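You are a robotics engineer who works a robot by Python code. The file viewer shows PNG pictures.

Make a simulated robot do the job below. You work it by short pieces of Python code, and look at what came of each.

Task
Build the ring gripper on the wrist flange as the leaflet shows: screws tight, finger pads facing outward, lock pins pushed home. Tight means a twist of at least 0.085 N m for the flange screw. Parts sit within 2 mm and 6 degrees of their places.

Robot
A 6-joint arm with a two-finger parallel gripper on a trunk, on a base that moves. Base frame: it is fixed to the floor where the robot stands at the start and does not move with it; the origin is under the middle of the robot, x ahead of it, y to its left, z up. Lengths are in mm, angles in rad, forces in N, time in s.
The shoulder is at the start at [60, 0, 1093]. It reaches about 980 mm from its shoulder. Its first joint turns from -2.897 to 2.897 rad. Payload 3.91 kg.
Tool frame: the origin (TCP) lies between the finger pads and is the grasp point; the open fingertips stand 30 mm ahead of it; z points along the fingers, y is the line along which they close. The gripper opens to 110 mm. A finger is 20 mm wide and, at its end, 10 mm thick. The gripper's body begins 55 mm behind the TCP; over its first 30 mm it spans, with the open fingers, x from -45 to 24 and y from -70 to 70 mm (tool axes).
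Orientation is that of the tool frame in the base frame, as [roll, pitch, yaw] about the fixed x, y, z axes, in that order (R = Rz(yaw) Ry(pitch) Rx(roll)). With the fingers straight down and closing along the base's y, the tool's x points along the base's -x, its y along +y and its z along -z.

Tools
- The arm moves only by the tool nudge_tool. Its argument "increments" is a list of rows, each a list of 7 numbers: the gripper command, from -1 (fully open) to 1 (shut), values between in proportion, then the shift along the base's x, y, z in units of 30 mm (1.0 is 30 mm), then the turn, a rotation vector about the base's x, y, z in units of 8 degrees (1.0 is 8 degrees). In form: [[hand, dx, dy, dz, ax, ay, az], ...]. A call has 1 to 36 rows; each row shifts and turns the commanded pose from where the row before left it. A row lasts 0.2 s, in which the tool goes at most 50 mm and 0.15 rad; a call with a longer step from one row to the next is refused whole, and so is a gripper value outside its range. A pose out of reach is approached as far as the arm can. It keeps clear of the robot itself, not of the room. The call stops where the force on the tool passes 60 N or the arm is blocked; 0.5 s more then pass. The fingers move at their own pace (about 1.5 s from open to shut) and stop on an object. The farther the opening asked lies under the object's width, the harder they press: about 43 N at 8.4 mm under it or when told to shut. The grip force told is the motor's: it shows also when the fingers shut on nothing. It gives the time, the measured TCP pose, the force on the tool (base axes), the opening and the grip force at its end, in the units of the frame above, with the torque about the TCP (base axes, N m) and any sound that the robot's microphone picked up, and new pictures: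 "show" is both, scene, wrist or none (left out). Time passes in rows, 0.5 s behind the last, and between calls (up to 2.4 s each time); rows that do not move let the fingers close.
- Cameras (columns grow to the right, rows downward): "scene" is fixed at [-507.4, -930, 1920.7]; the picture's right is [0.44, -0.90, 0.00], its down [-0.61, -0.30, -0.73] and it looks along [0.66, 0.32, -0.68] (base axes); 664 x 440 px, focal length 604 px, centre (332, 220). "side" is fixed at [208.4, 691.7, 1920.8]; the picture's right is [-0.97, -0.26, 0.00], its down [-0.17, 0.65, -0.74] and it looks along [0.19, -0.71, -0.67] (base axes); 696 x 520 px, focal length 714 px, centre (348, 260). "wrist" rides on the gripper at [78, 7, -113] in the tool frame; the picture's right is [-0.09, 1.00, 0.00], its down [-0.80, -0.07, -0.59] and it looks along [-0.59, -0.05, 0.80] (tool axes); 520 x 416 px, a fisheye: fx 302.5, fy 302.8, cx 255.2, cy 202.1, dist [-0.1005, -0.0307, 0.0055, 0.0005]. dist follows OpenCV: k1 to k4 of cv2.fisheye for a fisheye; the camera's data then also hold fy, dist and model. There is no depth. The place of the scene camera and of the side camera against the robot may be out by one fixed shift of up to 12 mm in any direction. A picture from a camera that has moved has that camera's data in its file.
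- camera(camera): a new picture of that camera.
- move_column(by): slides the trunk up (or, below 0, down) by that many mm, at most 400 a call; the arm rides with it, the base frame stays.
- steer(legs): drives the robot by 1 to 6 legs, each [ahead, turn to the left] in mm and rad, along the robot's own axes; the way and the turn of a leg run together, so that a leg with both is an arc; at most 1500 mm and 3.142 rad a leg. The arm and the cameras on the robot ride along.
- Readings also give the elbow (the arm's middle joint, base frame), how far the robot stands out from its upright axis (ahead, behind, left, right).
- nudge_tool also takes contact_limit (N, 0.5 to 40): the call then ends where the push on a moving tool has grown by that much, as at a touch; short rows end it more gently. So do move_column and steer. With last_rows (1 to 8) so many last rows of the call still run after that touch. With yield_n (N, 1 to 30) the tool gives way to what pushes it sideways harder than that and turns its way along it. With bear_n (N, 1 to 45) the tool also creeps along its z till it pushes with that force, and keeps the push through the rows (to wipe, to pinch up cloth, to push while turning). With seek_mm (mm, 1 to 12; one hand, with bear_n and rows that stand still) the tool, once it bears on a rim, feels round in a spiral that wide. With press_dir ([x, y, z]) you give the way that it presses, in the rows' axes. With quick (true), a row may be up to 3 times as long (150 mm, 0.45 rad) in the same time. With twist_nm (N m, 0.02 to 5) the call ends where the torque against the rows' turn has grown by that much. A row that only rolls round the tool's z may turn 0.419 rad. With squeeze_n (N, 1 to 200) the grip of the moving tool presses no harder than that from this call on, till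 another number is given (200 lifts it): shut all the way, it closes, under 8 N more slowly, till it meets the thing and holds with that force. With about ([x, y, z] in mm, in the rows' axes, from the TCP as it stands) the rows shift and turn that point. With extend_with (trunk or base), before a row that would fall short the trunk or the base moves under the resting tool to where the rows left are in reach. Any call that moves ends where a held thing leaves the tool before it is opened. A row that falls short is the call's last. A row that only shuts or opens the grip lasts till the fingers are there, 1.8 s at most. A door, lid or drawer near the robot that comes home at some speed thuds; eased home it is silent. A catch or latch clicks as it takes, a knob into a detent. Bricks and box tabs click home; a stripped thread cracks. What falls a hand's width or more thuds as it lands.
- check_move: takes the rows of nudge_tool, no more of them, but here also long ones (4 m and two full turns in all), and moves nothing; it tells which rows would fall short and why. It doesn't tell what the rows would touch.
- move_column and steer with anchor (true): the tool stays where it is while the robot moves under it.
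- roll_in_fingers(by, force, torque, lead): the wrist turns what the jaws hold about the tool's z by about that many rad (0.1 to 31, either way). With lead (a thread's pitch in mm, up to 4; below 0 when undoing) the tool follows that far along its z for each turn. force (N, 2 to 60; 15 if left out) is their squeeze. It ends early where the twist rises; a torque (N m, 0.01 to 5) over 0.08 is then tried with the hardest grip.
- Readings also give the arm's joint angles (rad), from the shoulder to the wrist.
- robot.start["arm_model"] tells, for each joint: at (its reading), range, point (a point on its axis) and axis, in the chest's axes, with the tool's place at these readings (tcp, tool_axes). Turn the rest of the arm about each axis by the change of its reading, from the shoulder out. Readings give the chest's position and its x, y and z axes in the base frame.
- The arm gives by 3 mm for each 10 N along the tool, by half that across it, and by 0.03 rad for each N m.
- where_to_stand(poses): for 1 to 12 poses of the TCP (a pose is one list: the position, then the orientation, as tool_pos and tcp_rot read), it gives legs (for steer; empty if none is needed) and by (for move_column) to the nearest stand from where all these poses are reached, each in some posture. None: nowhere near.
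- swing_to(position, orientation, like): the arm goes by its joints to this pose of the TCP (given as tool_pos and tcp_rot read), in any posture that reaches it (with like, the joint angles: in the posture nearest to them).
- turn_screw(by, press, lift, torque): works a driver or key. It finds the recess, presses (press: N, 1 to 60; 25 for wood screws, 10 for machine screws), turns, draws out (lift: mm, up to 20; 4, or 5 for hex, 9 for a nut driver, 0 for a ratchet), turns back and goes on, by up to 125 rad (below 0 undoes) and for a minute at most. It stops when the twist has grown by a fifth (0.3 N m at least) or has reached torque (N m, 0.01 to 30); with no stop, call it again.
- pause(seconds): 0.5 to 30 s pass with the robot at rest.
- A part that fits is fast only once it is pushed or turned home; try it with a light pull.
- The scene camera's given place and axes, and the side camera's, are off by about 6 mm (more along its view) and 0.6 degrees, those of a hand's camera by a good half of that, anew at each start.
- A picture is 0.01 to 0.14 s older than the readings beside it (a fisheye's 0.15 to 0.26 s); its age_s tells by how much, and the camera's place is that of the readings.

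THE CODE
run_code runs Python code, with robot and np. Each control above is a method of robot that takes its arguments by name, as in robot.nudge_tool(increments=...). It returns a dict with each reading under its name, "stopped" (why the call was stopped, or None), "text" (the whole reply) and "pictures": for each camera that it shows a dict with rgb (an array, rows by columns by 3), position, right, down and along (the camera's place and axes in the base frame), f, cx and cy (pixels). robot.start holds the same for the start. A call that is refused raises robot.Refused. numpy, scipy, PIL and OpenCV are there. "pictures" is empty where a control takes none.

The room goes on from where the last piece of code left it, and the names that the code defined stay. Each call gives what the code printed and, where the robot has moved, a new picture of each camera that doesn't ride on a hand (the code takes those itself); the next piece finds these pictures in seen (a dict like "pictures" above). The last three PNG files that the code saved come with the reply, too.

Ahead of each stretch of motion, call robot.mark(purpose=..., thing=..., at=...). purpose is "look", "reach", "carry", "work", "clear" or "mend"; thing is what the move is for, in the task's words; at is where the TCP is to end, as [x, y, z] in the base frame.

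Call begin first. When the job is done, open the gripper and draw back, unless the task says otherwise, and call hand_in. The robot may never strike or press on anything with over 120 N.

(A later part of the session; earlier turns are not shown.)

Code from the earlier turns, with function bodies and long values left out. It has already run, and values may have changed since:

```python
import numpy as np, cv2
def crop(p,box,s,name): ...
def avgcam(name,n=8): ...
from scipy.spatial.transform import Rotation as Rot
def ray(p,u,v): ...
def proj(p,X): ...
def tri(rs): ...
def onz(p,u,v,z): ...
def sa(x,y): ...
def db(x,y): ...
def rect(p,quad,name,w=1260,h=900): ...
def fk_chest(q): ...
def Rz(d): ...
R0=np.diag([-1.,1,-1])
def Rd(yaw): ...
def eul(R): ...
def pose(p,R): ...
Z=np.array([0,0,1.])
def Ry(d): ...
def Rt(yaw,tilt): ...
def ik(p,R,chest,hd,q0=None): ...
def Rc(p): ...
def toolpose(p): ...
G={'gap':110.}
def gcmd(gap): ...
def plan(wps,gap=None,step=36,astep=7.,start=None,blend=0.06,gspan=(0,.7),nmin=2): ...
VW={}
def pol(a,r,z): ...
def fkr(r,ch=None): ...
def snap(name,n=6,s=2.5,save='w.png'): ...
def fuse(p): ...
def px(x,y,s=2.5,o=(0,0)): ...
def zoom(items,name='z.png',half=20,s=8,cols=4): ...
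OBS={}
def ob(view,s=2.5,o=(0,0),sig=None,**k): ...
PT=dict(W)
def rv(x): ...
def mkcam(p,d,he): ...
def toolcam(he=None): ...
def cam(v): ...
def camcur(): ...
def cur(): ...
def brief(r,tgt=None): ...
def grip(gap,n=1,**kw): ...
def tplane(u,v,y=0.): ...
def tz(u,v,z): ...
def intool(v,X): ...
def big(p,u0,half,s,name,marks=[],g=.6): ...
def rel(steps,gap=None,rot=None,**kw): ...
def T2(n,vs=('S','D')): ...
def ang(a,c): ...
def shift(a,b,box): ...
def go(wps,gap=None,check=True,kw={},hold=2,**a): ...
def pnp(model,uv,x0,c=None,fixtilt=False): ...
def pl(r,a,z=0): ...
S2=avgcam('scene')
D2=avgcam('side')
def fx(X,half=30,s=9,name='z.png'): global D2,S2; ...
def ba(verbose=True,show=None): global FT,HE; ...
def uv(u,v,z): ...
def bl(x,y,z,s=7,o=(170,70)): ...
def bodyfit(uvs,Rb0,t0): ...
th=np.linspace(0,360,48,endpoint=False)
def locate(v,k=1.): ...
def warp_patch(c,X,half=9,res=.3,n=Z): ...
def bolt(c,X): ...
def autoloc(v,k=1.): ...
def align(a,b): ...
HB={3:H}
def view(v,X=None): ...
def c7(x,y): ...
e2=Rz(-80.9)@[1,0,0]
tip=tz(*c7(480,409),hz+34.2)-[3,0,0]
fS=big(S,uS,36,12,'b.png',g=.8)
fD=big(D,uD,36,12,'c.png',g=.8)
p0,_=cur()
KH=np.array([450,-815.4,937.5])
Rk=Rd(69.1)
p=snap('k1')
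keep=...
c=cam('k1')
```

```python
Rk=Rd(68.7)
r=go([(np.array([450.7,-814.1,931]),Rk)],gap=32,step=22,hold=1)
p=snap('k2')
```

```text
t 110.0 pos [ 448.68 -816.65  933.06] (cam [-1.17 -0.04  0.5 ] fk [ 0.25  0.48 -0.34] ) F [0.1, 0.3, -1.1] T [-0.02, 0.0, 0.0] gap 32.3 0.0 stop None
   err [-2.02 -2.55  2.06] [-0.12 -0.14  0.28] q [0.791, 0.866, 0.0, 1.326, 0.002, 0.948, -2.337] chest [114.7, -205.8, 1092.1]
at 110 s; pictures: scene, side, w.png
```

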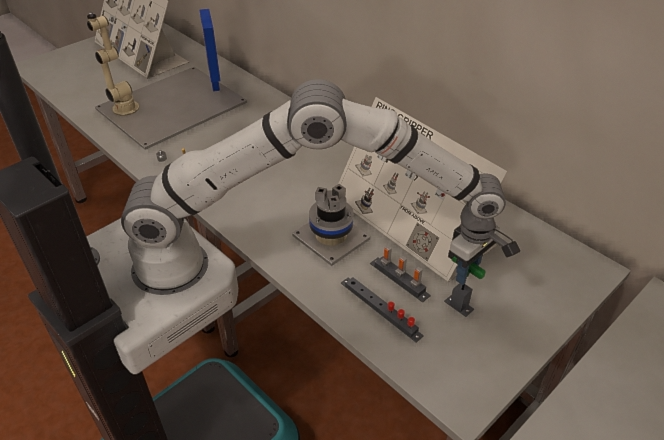

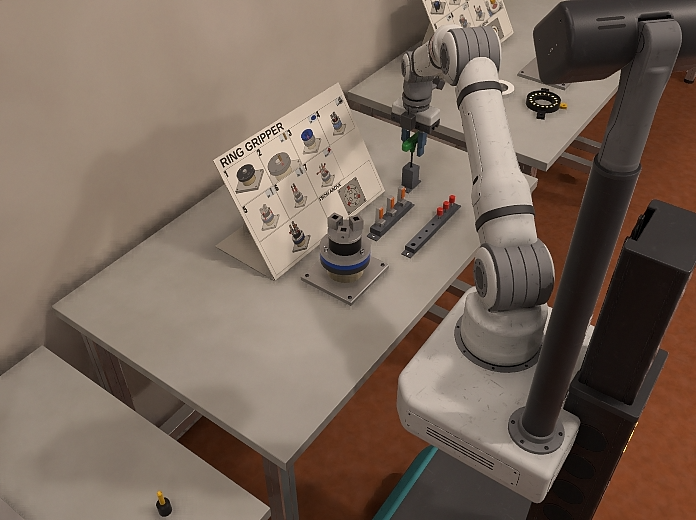

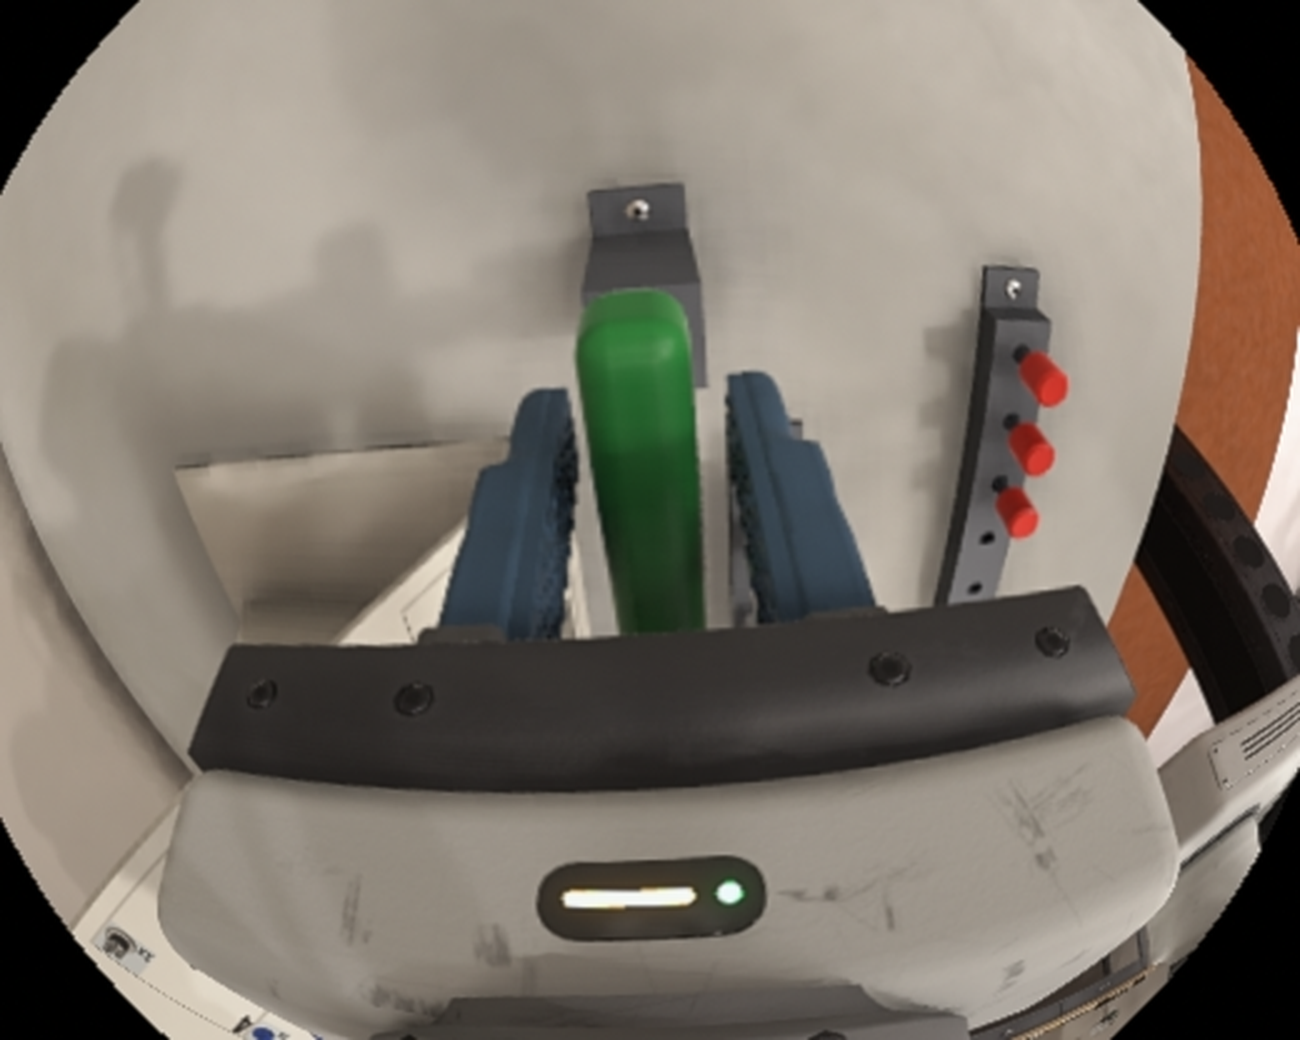

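```python
ob('k2',kh2=(637,210),r3=(1013,289),p3=(1051,388),p2=(1038,458),p1=(1022,521))
c=locate('k2');print(c['tp'],intool('k2',PT['keyhole']),intool('k2',[449.9,-814.6,937.5]))
print([tz(*px(*q),-9) for q in [(576,355),(692,355),(619,625),(707,625)]])
for z in (4,6,8): print('near lower edge',tz(*px(634,290),z))
print('block top edge',onz(c,*px(583,292),860),onz(c,*px(699,283),860),onz(c,*px(707,385),860))
for dz in(0,4,8,12): print(dz,(proj(toolcam(),[[0,0,128-dz],[39.5,0,5-dz]])+.5)*2.5)
```

```text
locate k2 [ 0.18  1.06  0.98  0.13  0.05 -0.08] {'kh2': 0.1, 'r3': 0.4, 'p3': 0.1, 'p2': 0.5, 'p1': 0.6}
[ 448.86 -815.59  934.04] [-0.93 -1.28 74.46] [-1.3  -0.62 -3.45]
[array([34.36, -9.18, -9.  ]), array([32.66,  8.47, -9.  ]), array([-24.08,  -8.89,  -9.  ]), array([-25.89,   8.5 ,  -9.  ])]
near lower edge [39.4   0.19  4.  ]
near lower edge [38.66  0.12  6.  ]
near lower edge [37.93  0.05  8.  ]
block top edge [ 458.47 -834.78  860.  ] [ 429.97 -823.52  860.  ] [ 440.68 -794.48  860.  ]
0 [[644.99 272.37]
 [632.79 287.51]]
4 [[645.14 276.15]
 [632.72 295.77]]
8 [[645.29 280.05]
 [632.65 304.57]]
12 [[645.45 284.07]
 [632.57 313.97]]
at 110 s; pictures: none, as the robot has not moved
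```

```python
d=c['tR']@[-1.,-.5,4.5]
r=robot.nudge_tool(increments=[[gcmd(26)]+(d/30).tolist()+[0,0,0],[1,0,0,0,0,0,0]]);G['gap']=0;brief(r)
p=snap('k3');KP=cur()
```

```text
t 110.6 pos [ 449.9  -815.51  927.94] (cam [0.22 0.66 0.72] fk [ 0.08  0.03 -0.38] ) F [0.3, 0.1, 1.0] T [0.0, -0.02, -0.01] gap 17.0 43.0 stop None
at 111 s; pictures: scene, side, w.png
```

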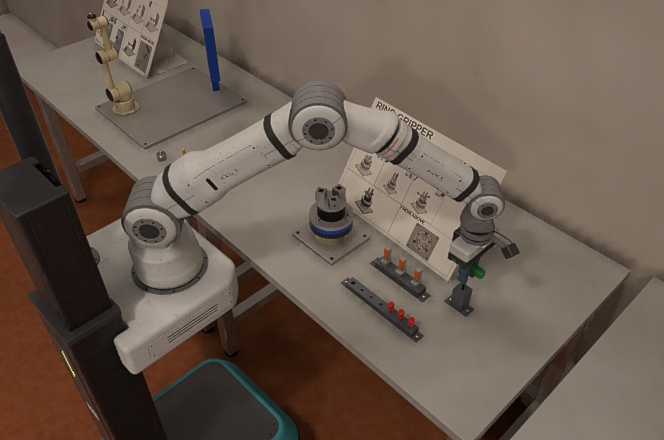

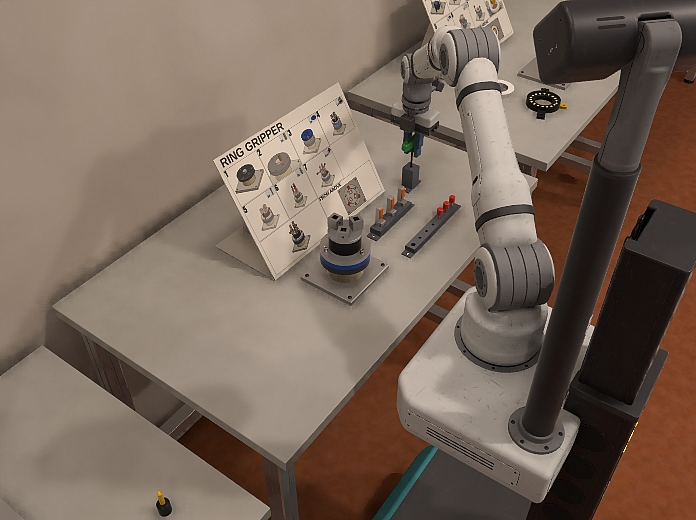

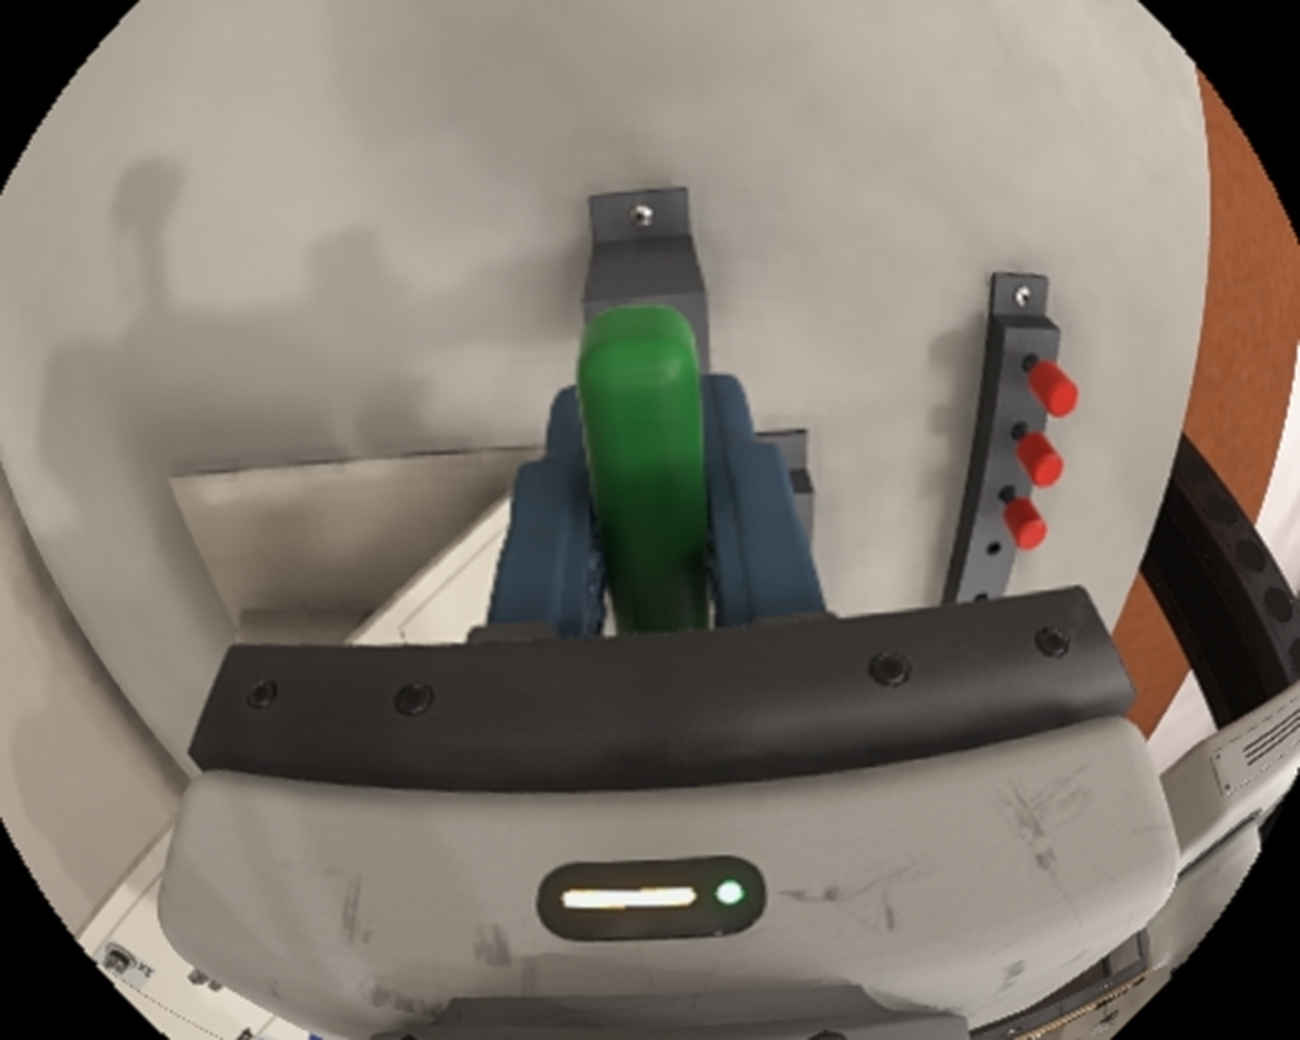

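```python
ob('k3',kh2=(642,215),r3=(1022,296),p3=(1061,398),p2=(1047,469),p1=(1030,532));ck=locate('k3')
robot.mark(purpose='carry',thing='hex key',at=[533.2,-492.3,1020])
p0,_=cur();Rs=Rd(80)
tg=np.r_[HB[2][:2],1036]
r=go([(p0+[0,0,50],None),(p0+[0,0,108],None),(tg+28*e2+[-8,0,16],Rs),(tg,Rs)],step=30)
c=view('k4',HB[2]+8*Z)
crop(VW['k4'],(220,80,300,150),12,'a.png')
fx(HB[2]+50*Z,36,9)
```

```text
locate k3 [ 0.05 -0.48  0.18 -0.01  0.02 -0.  ] {'kh2': 0.3, 'r3': 0.3, 'p3': 0.1, 'p2': 0.2, 'p1': 0.4}
t 114.5 pos [ 533.44 -491.99 1034.5 ] (cam [ 0.02 -0.08  0.31] fk [ 0.22 -0.02 -0.31] ) F [0.1, -0.1, -0.6] T [-0.01, 0.02, -0.03] gap 17.0 43.2 stop None
   err [ 0.24  0.35 -1.5 ] [-0.3   0.24 -0.27] q [0.29, 0.297, 0.0, 2.023, -0.009, 0.822, -2.016] chest [114.6, -205.6, 1092.0]
    {'mean force': [0.26, 0.15, -0.63]}
locate k4 [-0.1  -0.39 -0.16 -0.06  0.01 -0.  ] {'b2': 0.1, 'b3': 0.1}
target in tool [ -0.99  -0.28 138.33] crop px [473. 114.]
at 115 s; pictures: scene, side, a.png, z.png
```

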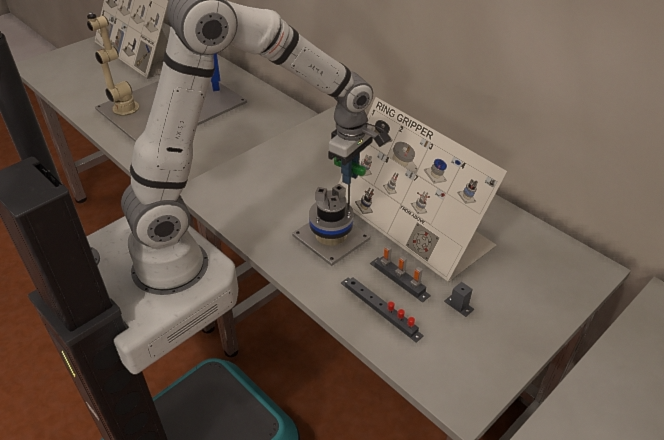

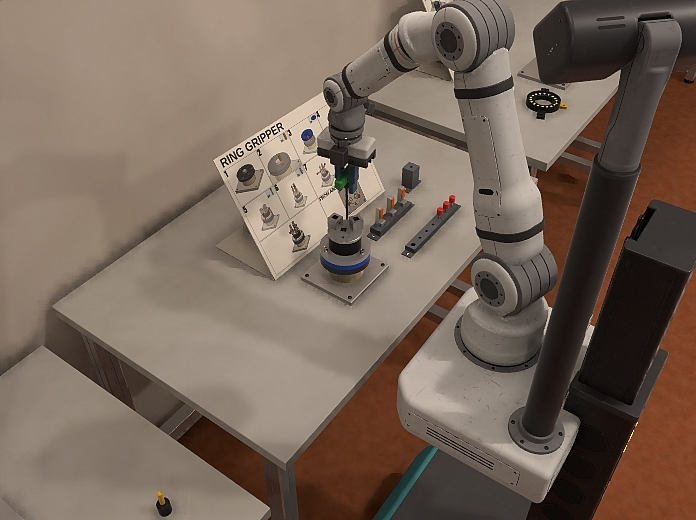

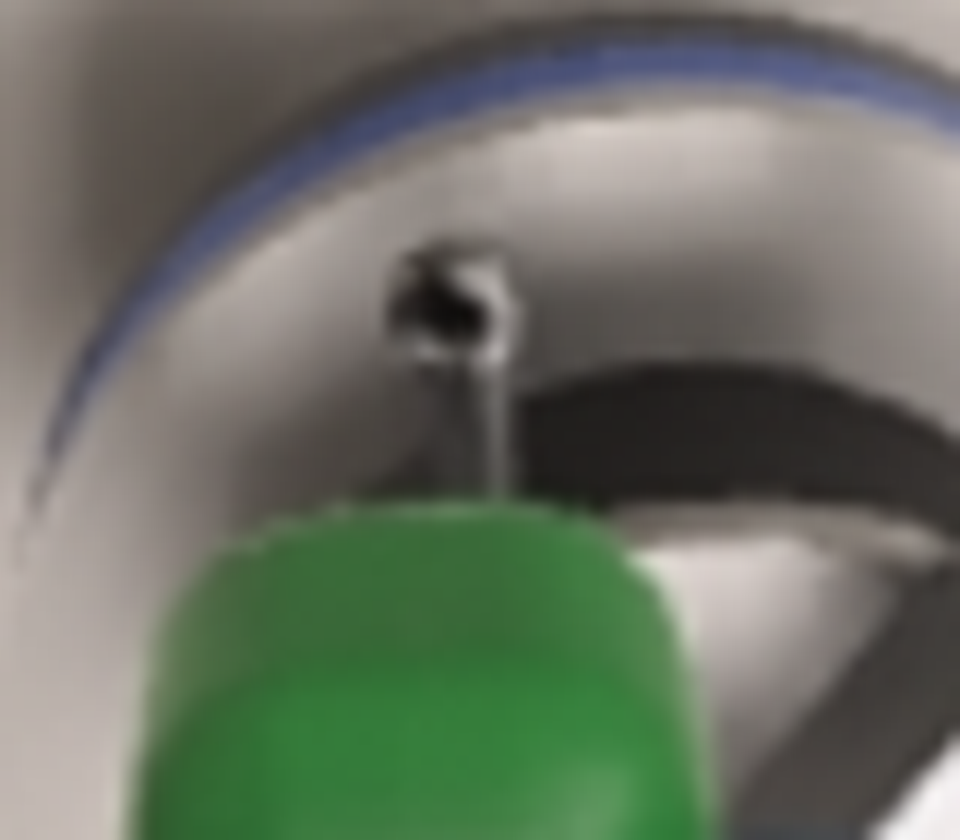

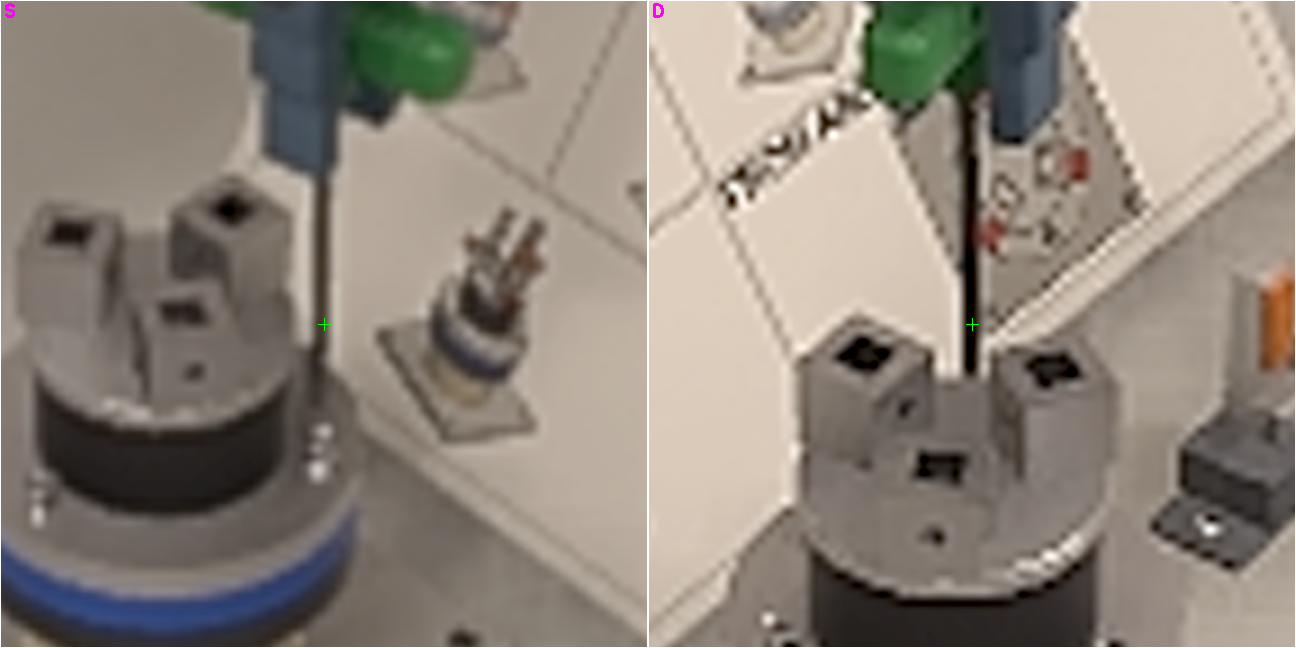

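```python
def c12(x,y): return px(x,y,12,(220,80))
print('head',onz(c,*c12(452,312),896),intool('k4',onz(c,*c12(452,312),896)))
for z in (116,120,124,128): print(tz(*c12(465,362),z)-[2.6,0,0])
print(tz(*c12(474,490),100),intool('k3',PT['keyhole']))
uS=proj(cam('S'),HB[2]+20*Z)[0].round()
big(S2,uS,14,26,'a.png',proj(cam('S'),[c['tp']+c['tR']@[0,0,z] for z in (100,110,120,130)]+[HB[2]+8*Z]),g=.9)
```

```text
head [ 533.08 -492.61  896.  ] [ -0.7   -0.22 138.34]
[  0.39   0.72 116.  ]
[ -1.     0.66 120.  ]
[ -2.39   0.6  124.  ]
[ -3.78   0.53 128.  ]
[ -0.26   0.77 100.  ] [-1.   -0.03 68.54]
at 115 s; pictures: a.png
```

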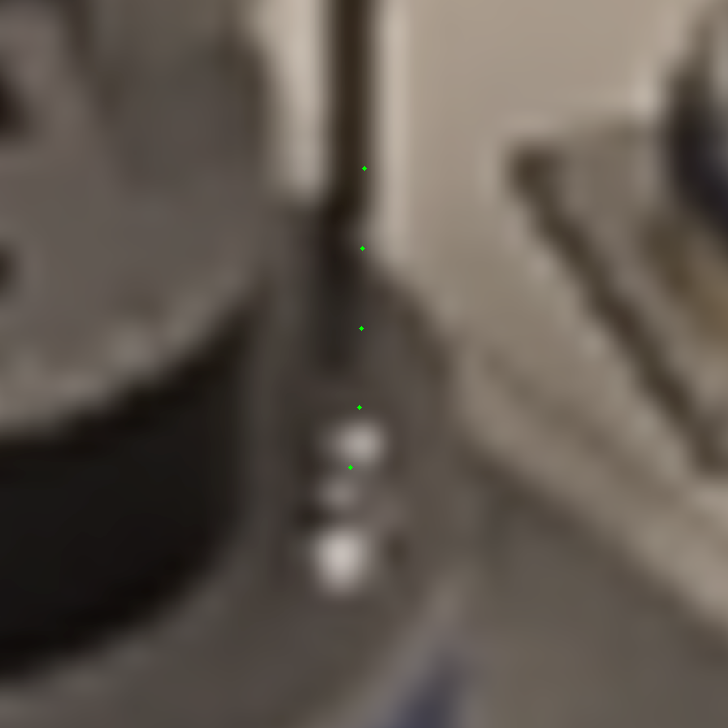

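```python
KT=np.array([-1.6,.6,122.])
d=(HB[2]+[0,-.2,14])-(c['tp']+c['tR']@KT);print(d)
r=rel([d*[1,1,.6],d*[0,0,.4],[0,0,0]])
c=view('k5',HB[2]+8*Z);d=(HB[2]+8*Z)-(c['tp']+c['tR']@KT);print(d)
assert np.hypot(*d[:2])<1.9
robot.mark(purpose='work',thing='flange screw',at=[533.2,-492.3,1014])
r=robot.turn_screw(by=35,press=10,lift=5,torque=0.15);brief(r);print(r['text'])
c=view('k6',HB[2]+8*Z);crop(VW['k6'],(0,0,520,416),2.5,'a.png')
fx(HB[2]+50*Z,36,9)
```

```text
[  0.69  -1.07 -10.33]
t 115.4 pos [ 535.25 -493.02 1023.52] (cam [ 0.78 -0.33  0.11] fk [-0.24  0.11 -0.38] ) F [-0.2, 0.5, -0.4] T [0.03, 0.01, 0.01] gap 17.0 42.8 stop None
locate k5 [-0.09  0.4   0.22  0.06  0.02  0.  ] {'b2': 0.2, 'b3': 0.1}
target in tool [ -0.56   1.27 127.75] crop px [487. 137.]
[-0.89 -0.93 -5.74]
t 178.2 pos [ 535.79 -487.99 1021.3 ] (cam [-0.45 -0.14 -0.23] fk [ 0.24  0.55 -0.27] ) F [0.4, -0.8, 0.0] T [-0.03, 0.0, 0.02] gap 17.0 43.4 stop the bit has found no recess
    {'mean force': [-0.12, -0.01, 3.26], 'turned': 0.0}
time_s: 178.2
tool_pos: [536.0, -488.4, 1021.8]
tcp_rot: [3.141, -0.026, -2.96]
contact_force: [0.4, -0.8, 0.0]
mean force: [-0.12, -0.01, 3.26]
wrist_torque: [-0.03, 0.0, 0.02]
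finger_gap: 17.0
grasp_force: 43.4
joint angles: [0.274, 0.325, 0.0, 2.025, -0.023, 0.813, -0.78]
elbow: [305.5, -319.9, 1459.1]
trunk travel left (down, up): [-517.0, 93.0]
robot x, y, heading: [115.3, -204.5, -0.341]
stands out: [551.0, 260.0, 263.0, 263.0]
chest position: [114.6, -205.6, 1092.0]
chest axes: [[0.9425, -0.3342, -0.0001], [0.3342, 0.9425, 0.0], [0.0001, 0.0, 1.0]]
turned: 0.0
stopped: the bit has found no recess
locate k6 [ 0.15  0.19  0.13  0.03 -0.02  0.03] {'b1': 0.1, 'b2': 0.1, 'b3': 0.1}
target in tool [  0.26  -4.31 125.46] crop px [440. 140.]
at 178 s; pictures: scene, side, a.png, z.png
```

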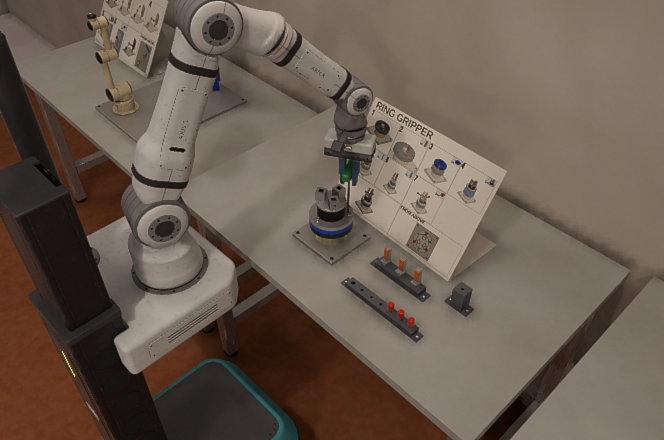

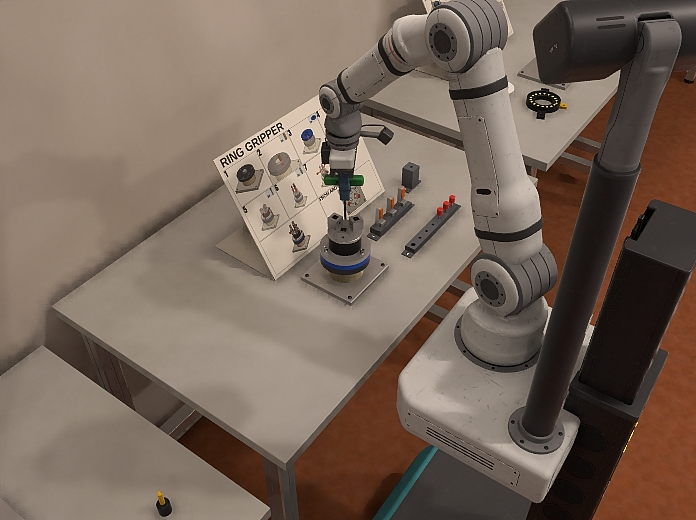

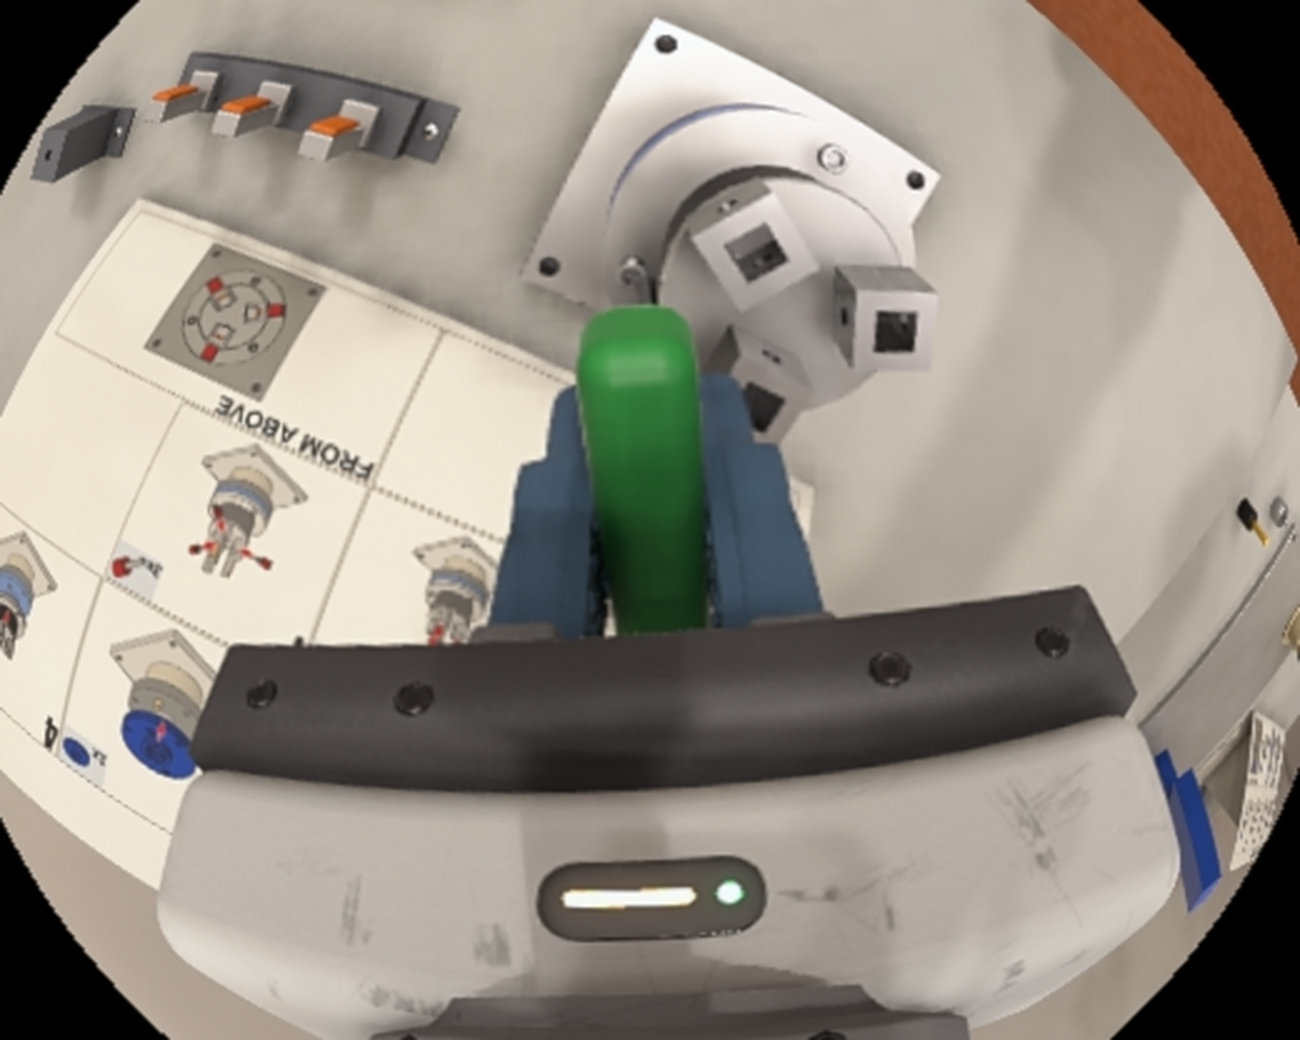

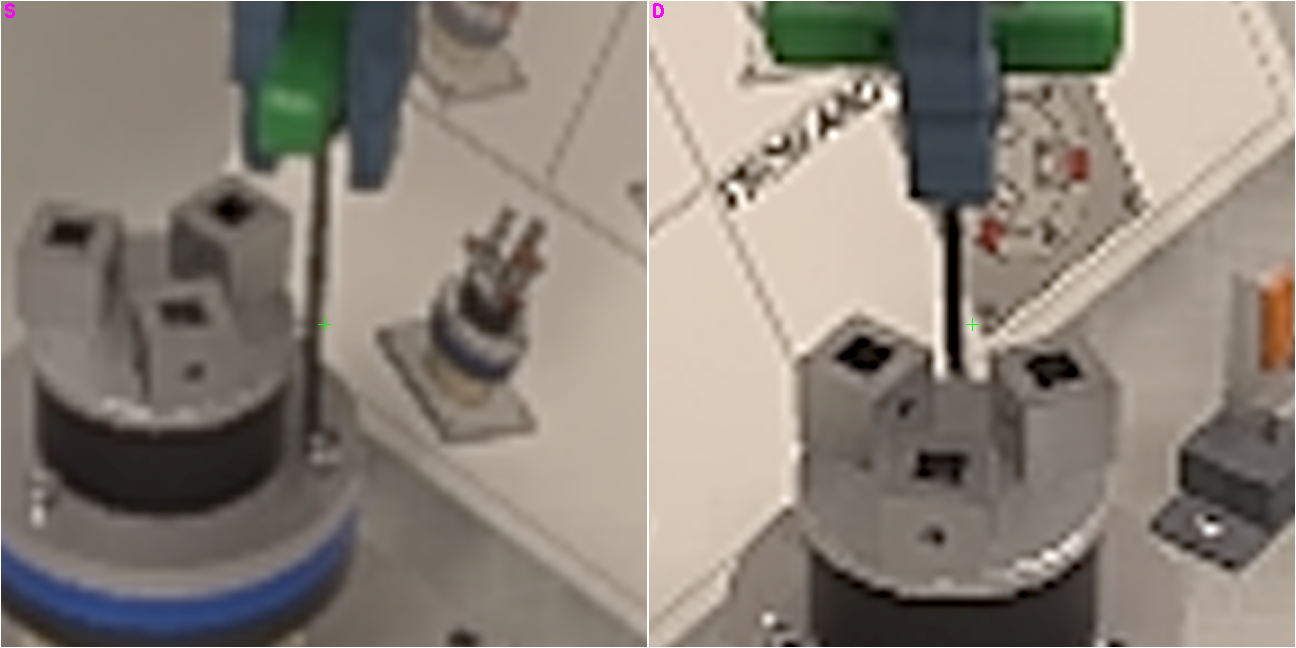

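```python
zoom([(VW[v],256,112,v) for v in('k4','k5','k6')],half=20,s=12,name='a.png')
big(S2,uS,14,26,'b.png',proj(cam('S'),[c['tp']+c['tR']@[0,0,z] for z in (100,110,120)]+[HB[2]+8*Z]),g=.9)
f6=big(VW['k6'],np.array([256,112]),16,30,'c.png',proj(c,[HB[2]+pl(5,a,8) for a in th[::3]]),g=.8)
```

```text
at 178 s; pictures: a.png, b.png, c.png
```

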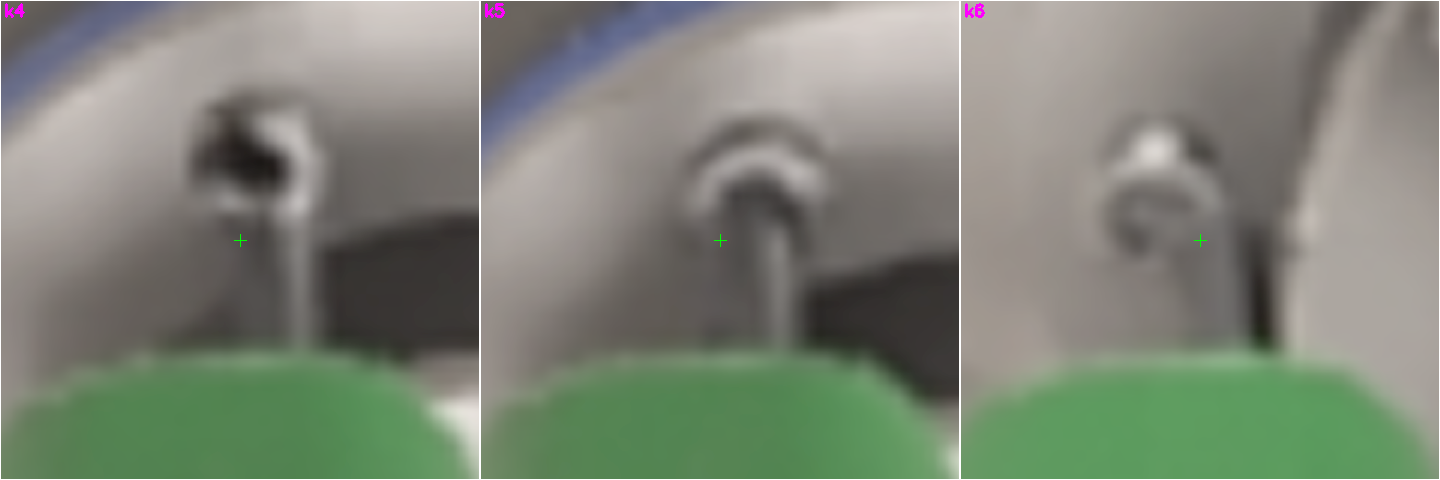

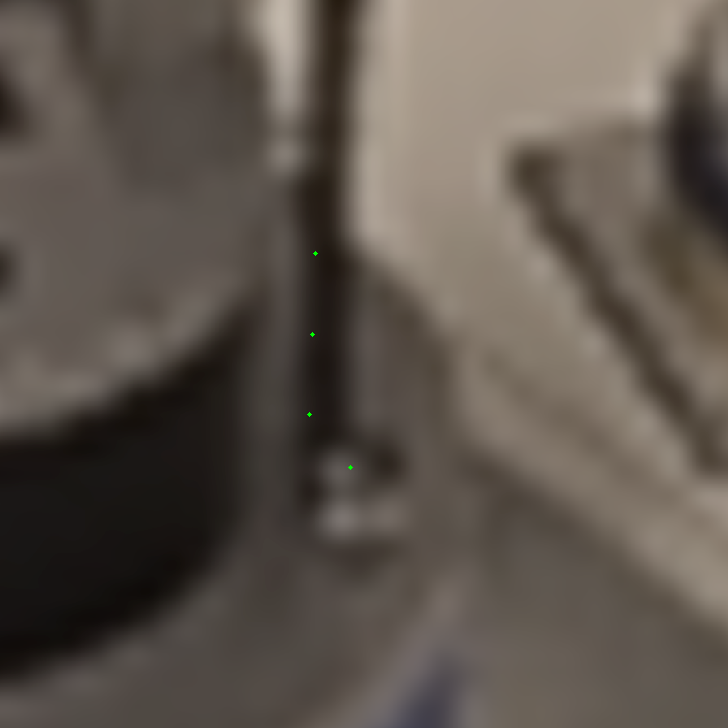

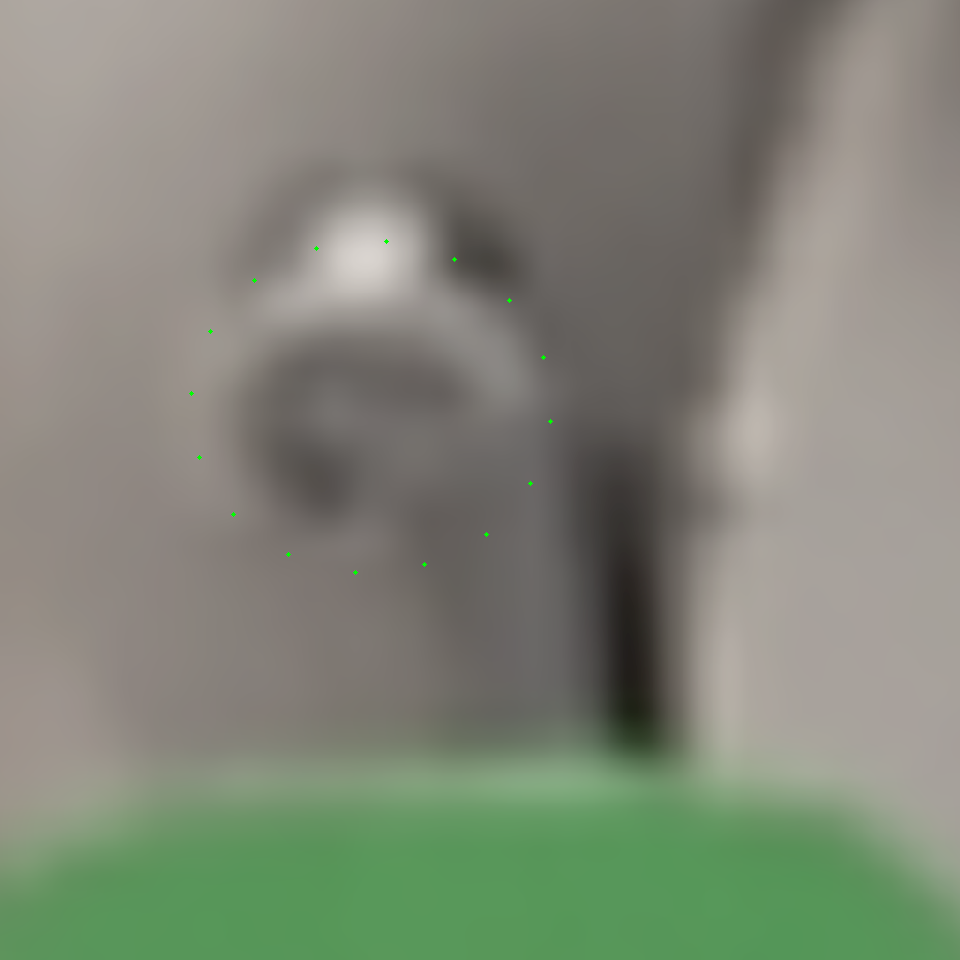

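```python
def shaft(pic,cn,c,zs):
    cc=cam(cn);g=(pic['rgb'].astype(np.float32).mean(2)/255)**2.2;out=[]
    for z in zs:
        X=c['tp']+c['tR']@[0,0,z];u=proj(cc,X)[0];v=int(round(u[1]));u0=int(round(u[0]));row=g[v,u0-4:u0+5];k=2+row[2:7].argmin()
        seg=row[k-2:k+3];bg=np.linspace(seg[0],seg[-1],5);w=np.maximum(1-seg/bg,0);uc=u0-4+k-2+(w*np.arange(5)).sum()/w.sum()
        J=np.array([proj(cc,X+c['tR'][:,i])[0,0]-u[0] for i in(0,1)]);out.append((z,round((uc-u[0])/np.linalg.norm(J),2),round(w.sum(),1)))
    print(cn,J/np.linalg.norm(J),[tuple(map(float,o)) for o in out])
shaft(D2,'D',c,range(42,96,6));shaft(S2,'S',c,range(44,124,8))
print('head',[onz(c,*f6(358,430),z) for z in(895,897,899)],HB[2])
print('front head',[onz(c,*px(833,158),z) for z in(895,897,899)],HB[1])
for v,q in [('s3g',(323,553)),('s2g',(380,468)),('s1g',(330,485))]:
    cc=autoloc(v);u=(260-30+q[0]/12,170-30+q[1]/12);print(v,[onz(cc,*u,z) for z in(895,897,899)])
print(HB)
```

```text
D [ 1.   -0.08] [(42.0, 3.8, 1.5), (48.0, -2.89, 2.700000047683716), (54.0, -2.18, 2.0), (60.0, -1.97, 2.299999952316284), (66.0, -2.18, 2.200000047683716), (72.0, -2.61, 2.0999999046325684), (78.0, -2.9, 2.0), (84.0, -2.36, 2.5999999046325684), (90.0, -2.61, 2.4000000953674316)]
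S [-0.25 -0.97] [(44.0, 1.19, 2.200000047683716), (52.0, 1.24, 2.299999952316284), (60.0, 1.17, 2.299999952316284), (68.0, 1.19, 2.5), (76.0, 1.23, 2.299999952316284), (84.0, 0.84, 1.899999976158142), (92.0, -0.17, 2.4000000953674316), (100.0, 1.84, 2.4000000953674316), (108.0, 1.19, 1.7000000476837158), (116.0, 0.94, 1.899999976158142)]
head [array([ 534.24, -492.6 ,  895.  ]), array([ 533.6 , -492.64,  897.  ]), array([ 532.96, -492.69,  899.  ])] [ 533.2  -492.34  888.  ]
front head [array([ 482.46, -430.64,  895.  ]), array([ 482.25, -431.2 ,  897.  ]), array([ 482.03, -431.76,  899.  ])] [ 482.55 -429.72  888.  ]
locate s3g [-0.08 -0.02 -0.29 -0.01 -0.01  0.08] {'b2': 0.2, 'b3': 0.1, 'b4': 0.2}
s3g [array([ 533.01, -490.16,  895.  ]), array([ 533.12, -491.5 ,  897.  ]), array([ 533.23, -492.84,  899.  ])]
locate s2g [ 0.11  0.    0.02  0.   -0.01  0.  ] {'b1': 0.0, 'b2': 0.0}
s2g [array([ 483.81, -431.02,  895.  ]), array([ 482.64, -430.51,  897.  ]), array([ 481.47, -430.  ,  899.  ])]
locate s1g [ 0.77 -0.21 -0.54  0.01 -0.06  0.01] {'b1': 0.1, 'b3': 0.2, 'b4': 0.1}
s1g [array([ 559.94, -418.83,  895.  ]), array([ 561.13, -418.08,  897.  ]), array([ 562.33, -417.33,  899.  ])]
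{3: array([ 562.12, -417.09,  888.  ]), 1: array([ 482.55, -429.72,  888.  ]), 2: array([ 533.2 , -492.34,  888.  ])}
at 178 s; pictures: none, as the robot has not moved
```

```python
KT=np.array([-2.7,-.6,124.5]);HT=897.8
HB[2]=np.array([533.25,-492.4,888.]);HB[1]=np.array([482.3,-430.4,888.]);HB[3]=np.array([561.8,-417.6,888.])
robot.mark(purpose='mend',thing='flange screw',at=[533.2,-492.3,1024])
def keypose(n,yaw,h): R=Rd(yaw);return (np.r_[HB[n][:2],h]-R@KT,R)
r=go([keypose(2,20,HT+6),keypose(2,70,HT+6),keypose(2,122,HT+4)],astep=8.2,blend=0)
def kview(v,n):
    p=snap(v,save=None);c=autoloc(v);d=np.r_[HB[n][:2],HT]-(c['tp']+c['tR']@KT);print('head - tip',d,'tool',c['tR'].T@d)
    big(p,np.array([258,111]),16,22,'a.png',proj(c,[np.r_[HB[n][:2],HT]+pl(5,a,0) for a in th[::3]]+[c['tp']+c['tR']@KT]),g=.8);return c,d
c,d=kview('k7',2)
```

```text
t 181.9 pos [ 534.7  -493.57 1026.51] (cam [-0.09  0.2   0.5 ] fk [ 0.19 -0.47  0.01] ) F [0.6, 0.5, 0.2] T [0.0, 0.01, 0.02] gap 17.0 43.3 stop None
   err [0.53 1.43 0.21] [ 0.08  0.04 -0.25] q [0.295, 0.314, 0.0, 2.023, 0.0, 0.806, -2.761] chest [114.6, -205.6, 1092.0]
    {'mean force': [0.34, -0.34, -0.56]}
locate k7 [ 0.08 -0.76  0.02 -0.11 -0.01  0.03] {'b2': 0.3, 'b3': 0.1, 'b4': 0.1}
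head - tip [-0.56 -0.61 -4.23] tool [0.23 0.79 4.23]
at 182 s; pictures: scene, side, a.png
```

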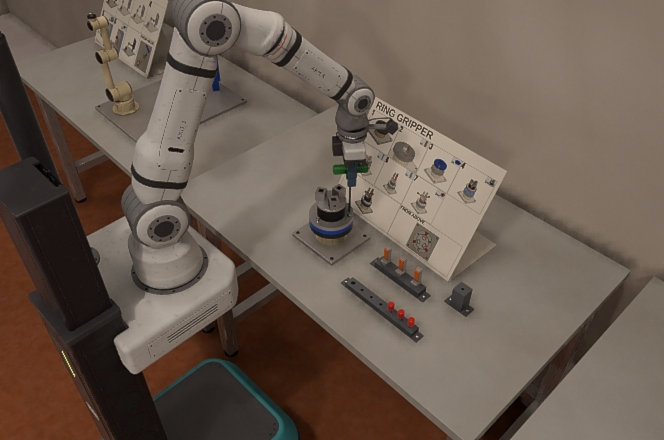

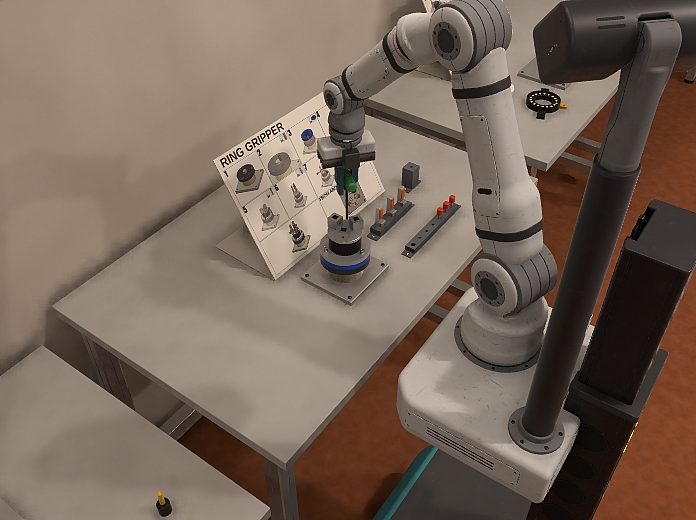

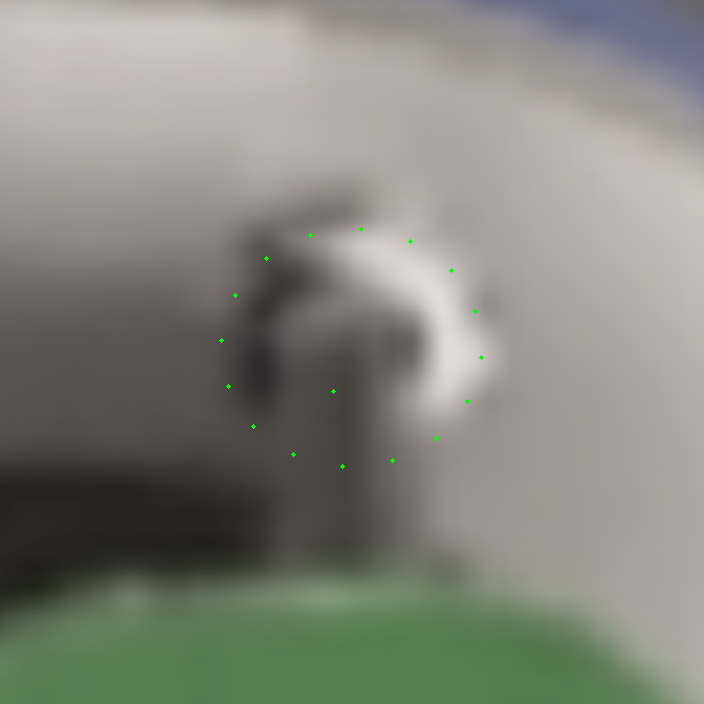

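```python
robot.mark(purpose='work',thing='flange screw',at=[534,-494,1018])
r=rel([[-.3,0,-1.5]]+[[0,0,-1.5]]*8,contact_limit=5)
c,d=kview('k8',2)
```

```text
t 183.9 pos [ 534.9  -494.34 1020.89] (cam [ 0.06 -0.94  0.41] fk [-0.15  0.4  -0.43] ) F [-0.1, -0.6, 1.3] T [0.01, 0.03, -0.01] gap 17.0 43.4 stop stopped in row 7: the force on the tool changed by as much as was asked; the commanded pose now lies on the row's line, as far along as the tool got
    {'stopped in row 7': "the force on the tool changed by as much as was asked; the commanded pose now lies on the row's line, as far along as the tool got"}
locate k8 [-0.33 -0.08 -0.22 -0.02  0.05 -0.  ] {'b2': 0.1, 'b3': 0.1, 'b4': 0.2}
head - tip [-0.22 -0.57  1.63] tool [ 0.37  0.49 -1.63]
at 184 s; pictures: scene, side, a.png
```

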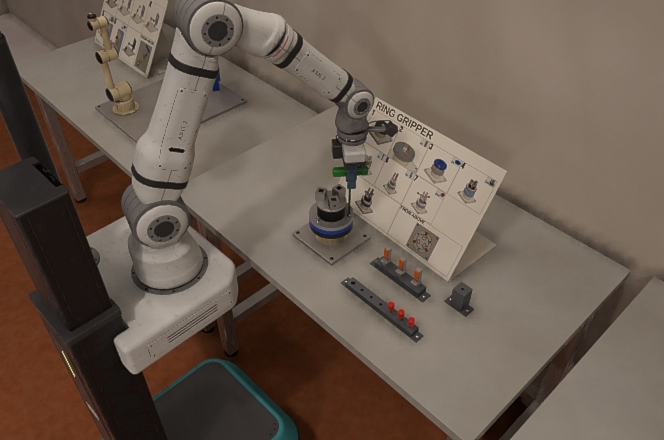

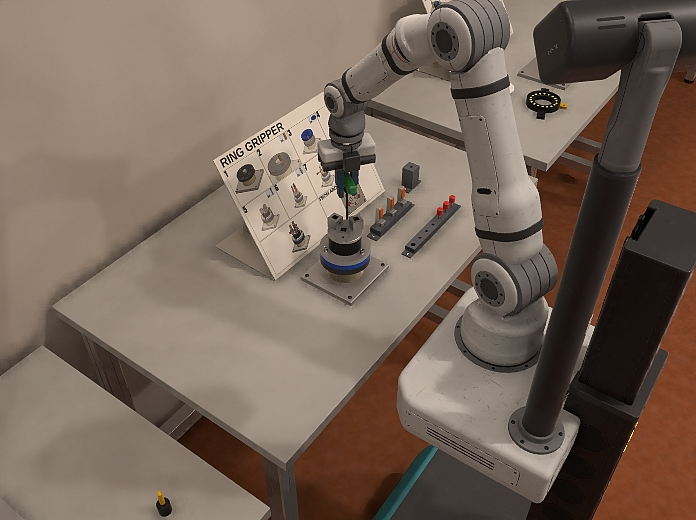

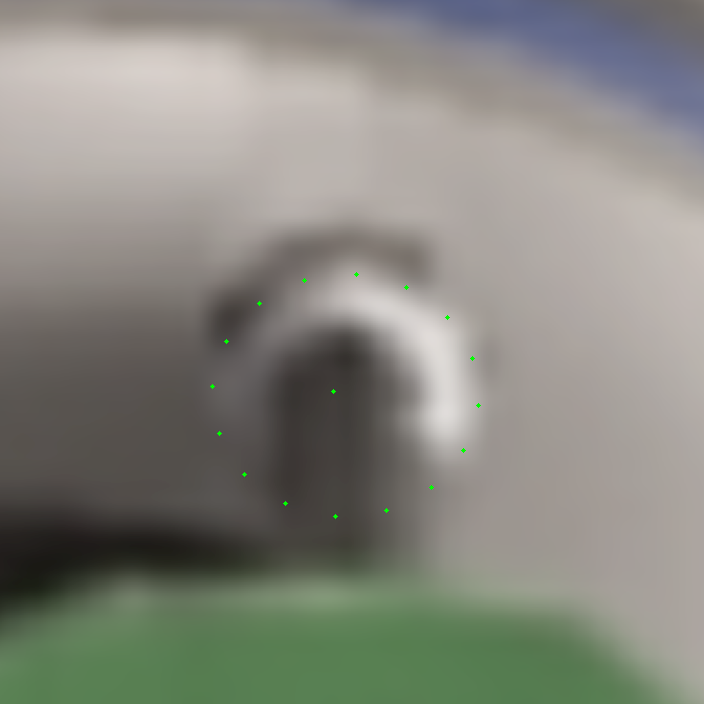

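```python
KT=np.array([-2.3,-.2,124.5])
def turn(deg,step=8.,bear=8,tw=0.15,**kw):
    p,R=cur();n=int(np.ceil(abs(deg)/step))
    r=robot.nudge_tool(increments=[[1,0,0,0,0,0,-deg/n/8]]*n,about=(R@KT).tolist(),bear_n=bear,twist_nm=tw,**kw);brief(r)
    p,R=cur();print('   tip',p+R@KT,'rot',Rot.from_matrix(R@R0.T).as_euler('xyz',degrees=True),'q7',r['joint angles'][6]);return r
r=turn(72,step=6)
c,d=kview('k9',2)
```

```text
t 186.7 pos [ 531.27 -494.08 1017.94] (cam [ 0.4  -0.22 -0.05] fk [-0.63 -0.25 -0.31] ) F [0.8, -0.2, 8.0] T [0.03, -0.02, 0.02] gap 17.0 42.5 stop None
   tip [ 533.67 -492.1   893.46] rot [-0.17 -0.35 49.92] q7 -1.522
locate k9 [ 0.21 -0.56 -0.19 -0.09 -0.07  0.25] {'b2': 2.3, 'b3': 1.1}
head - tip [-0.77  0.44  4.53] tool [ 0.13  0.85 -4.53]
at 187 s; pictures: scene, side, a.png
```

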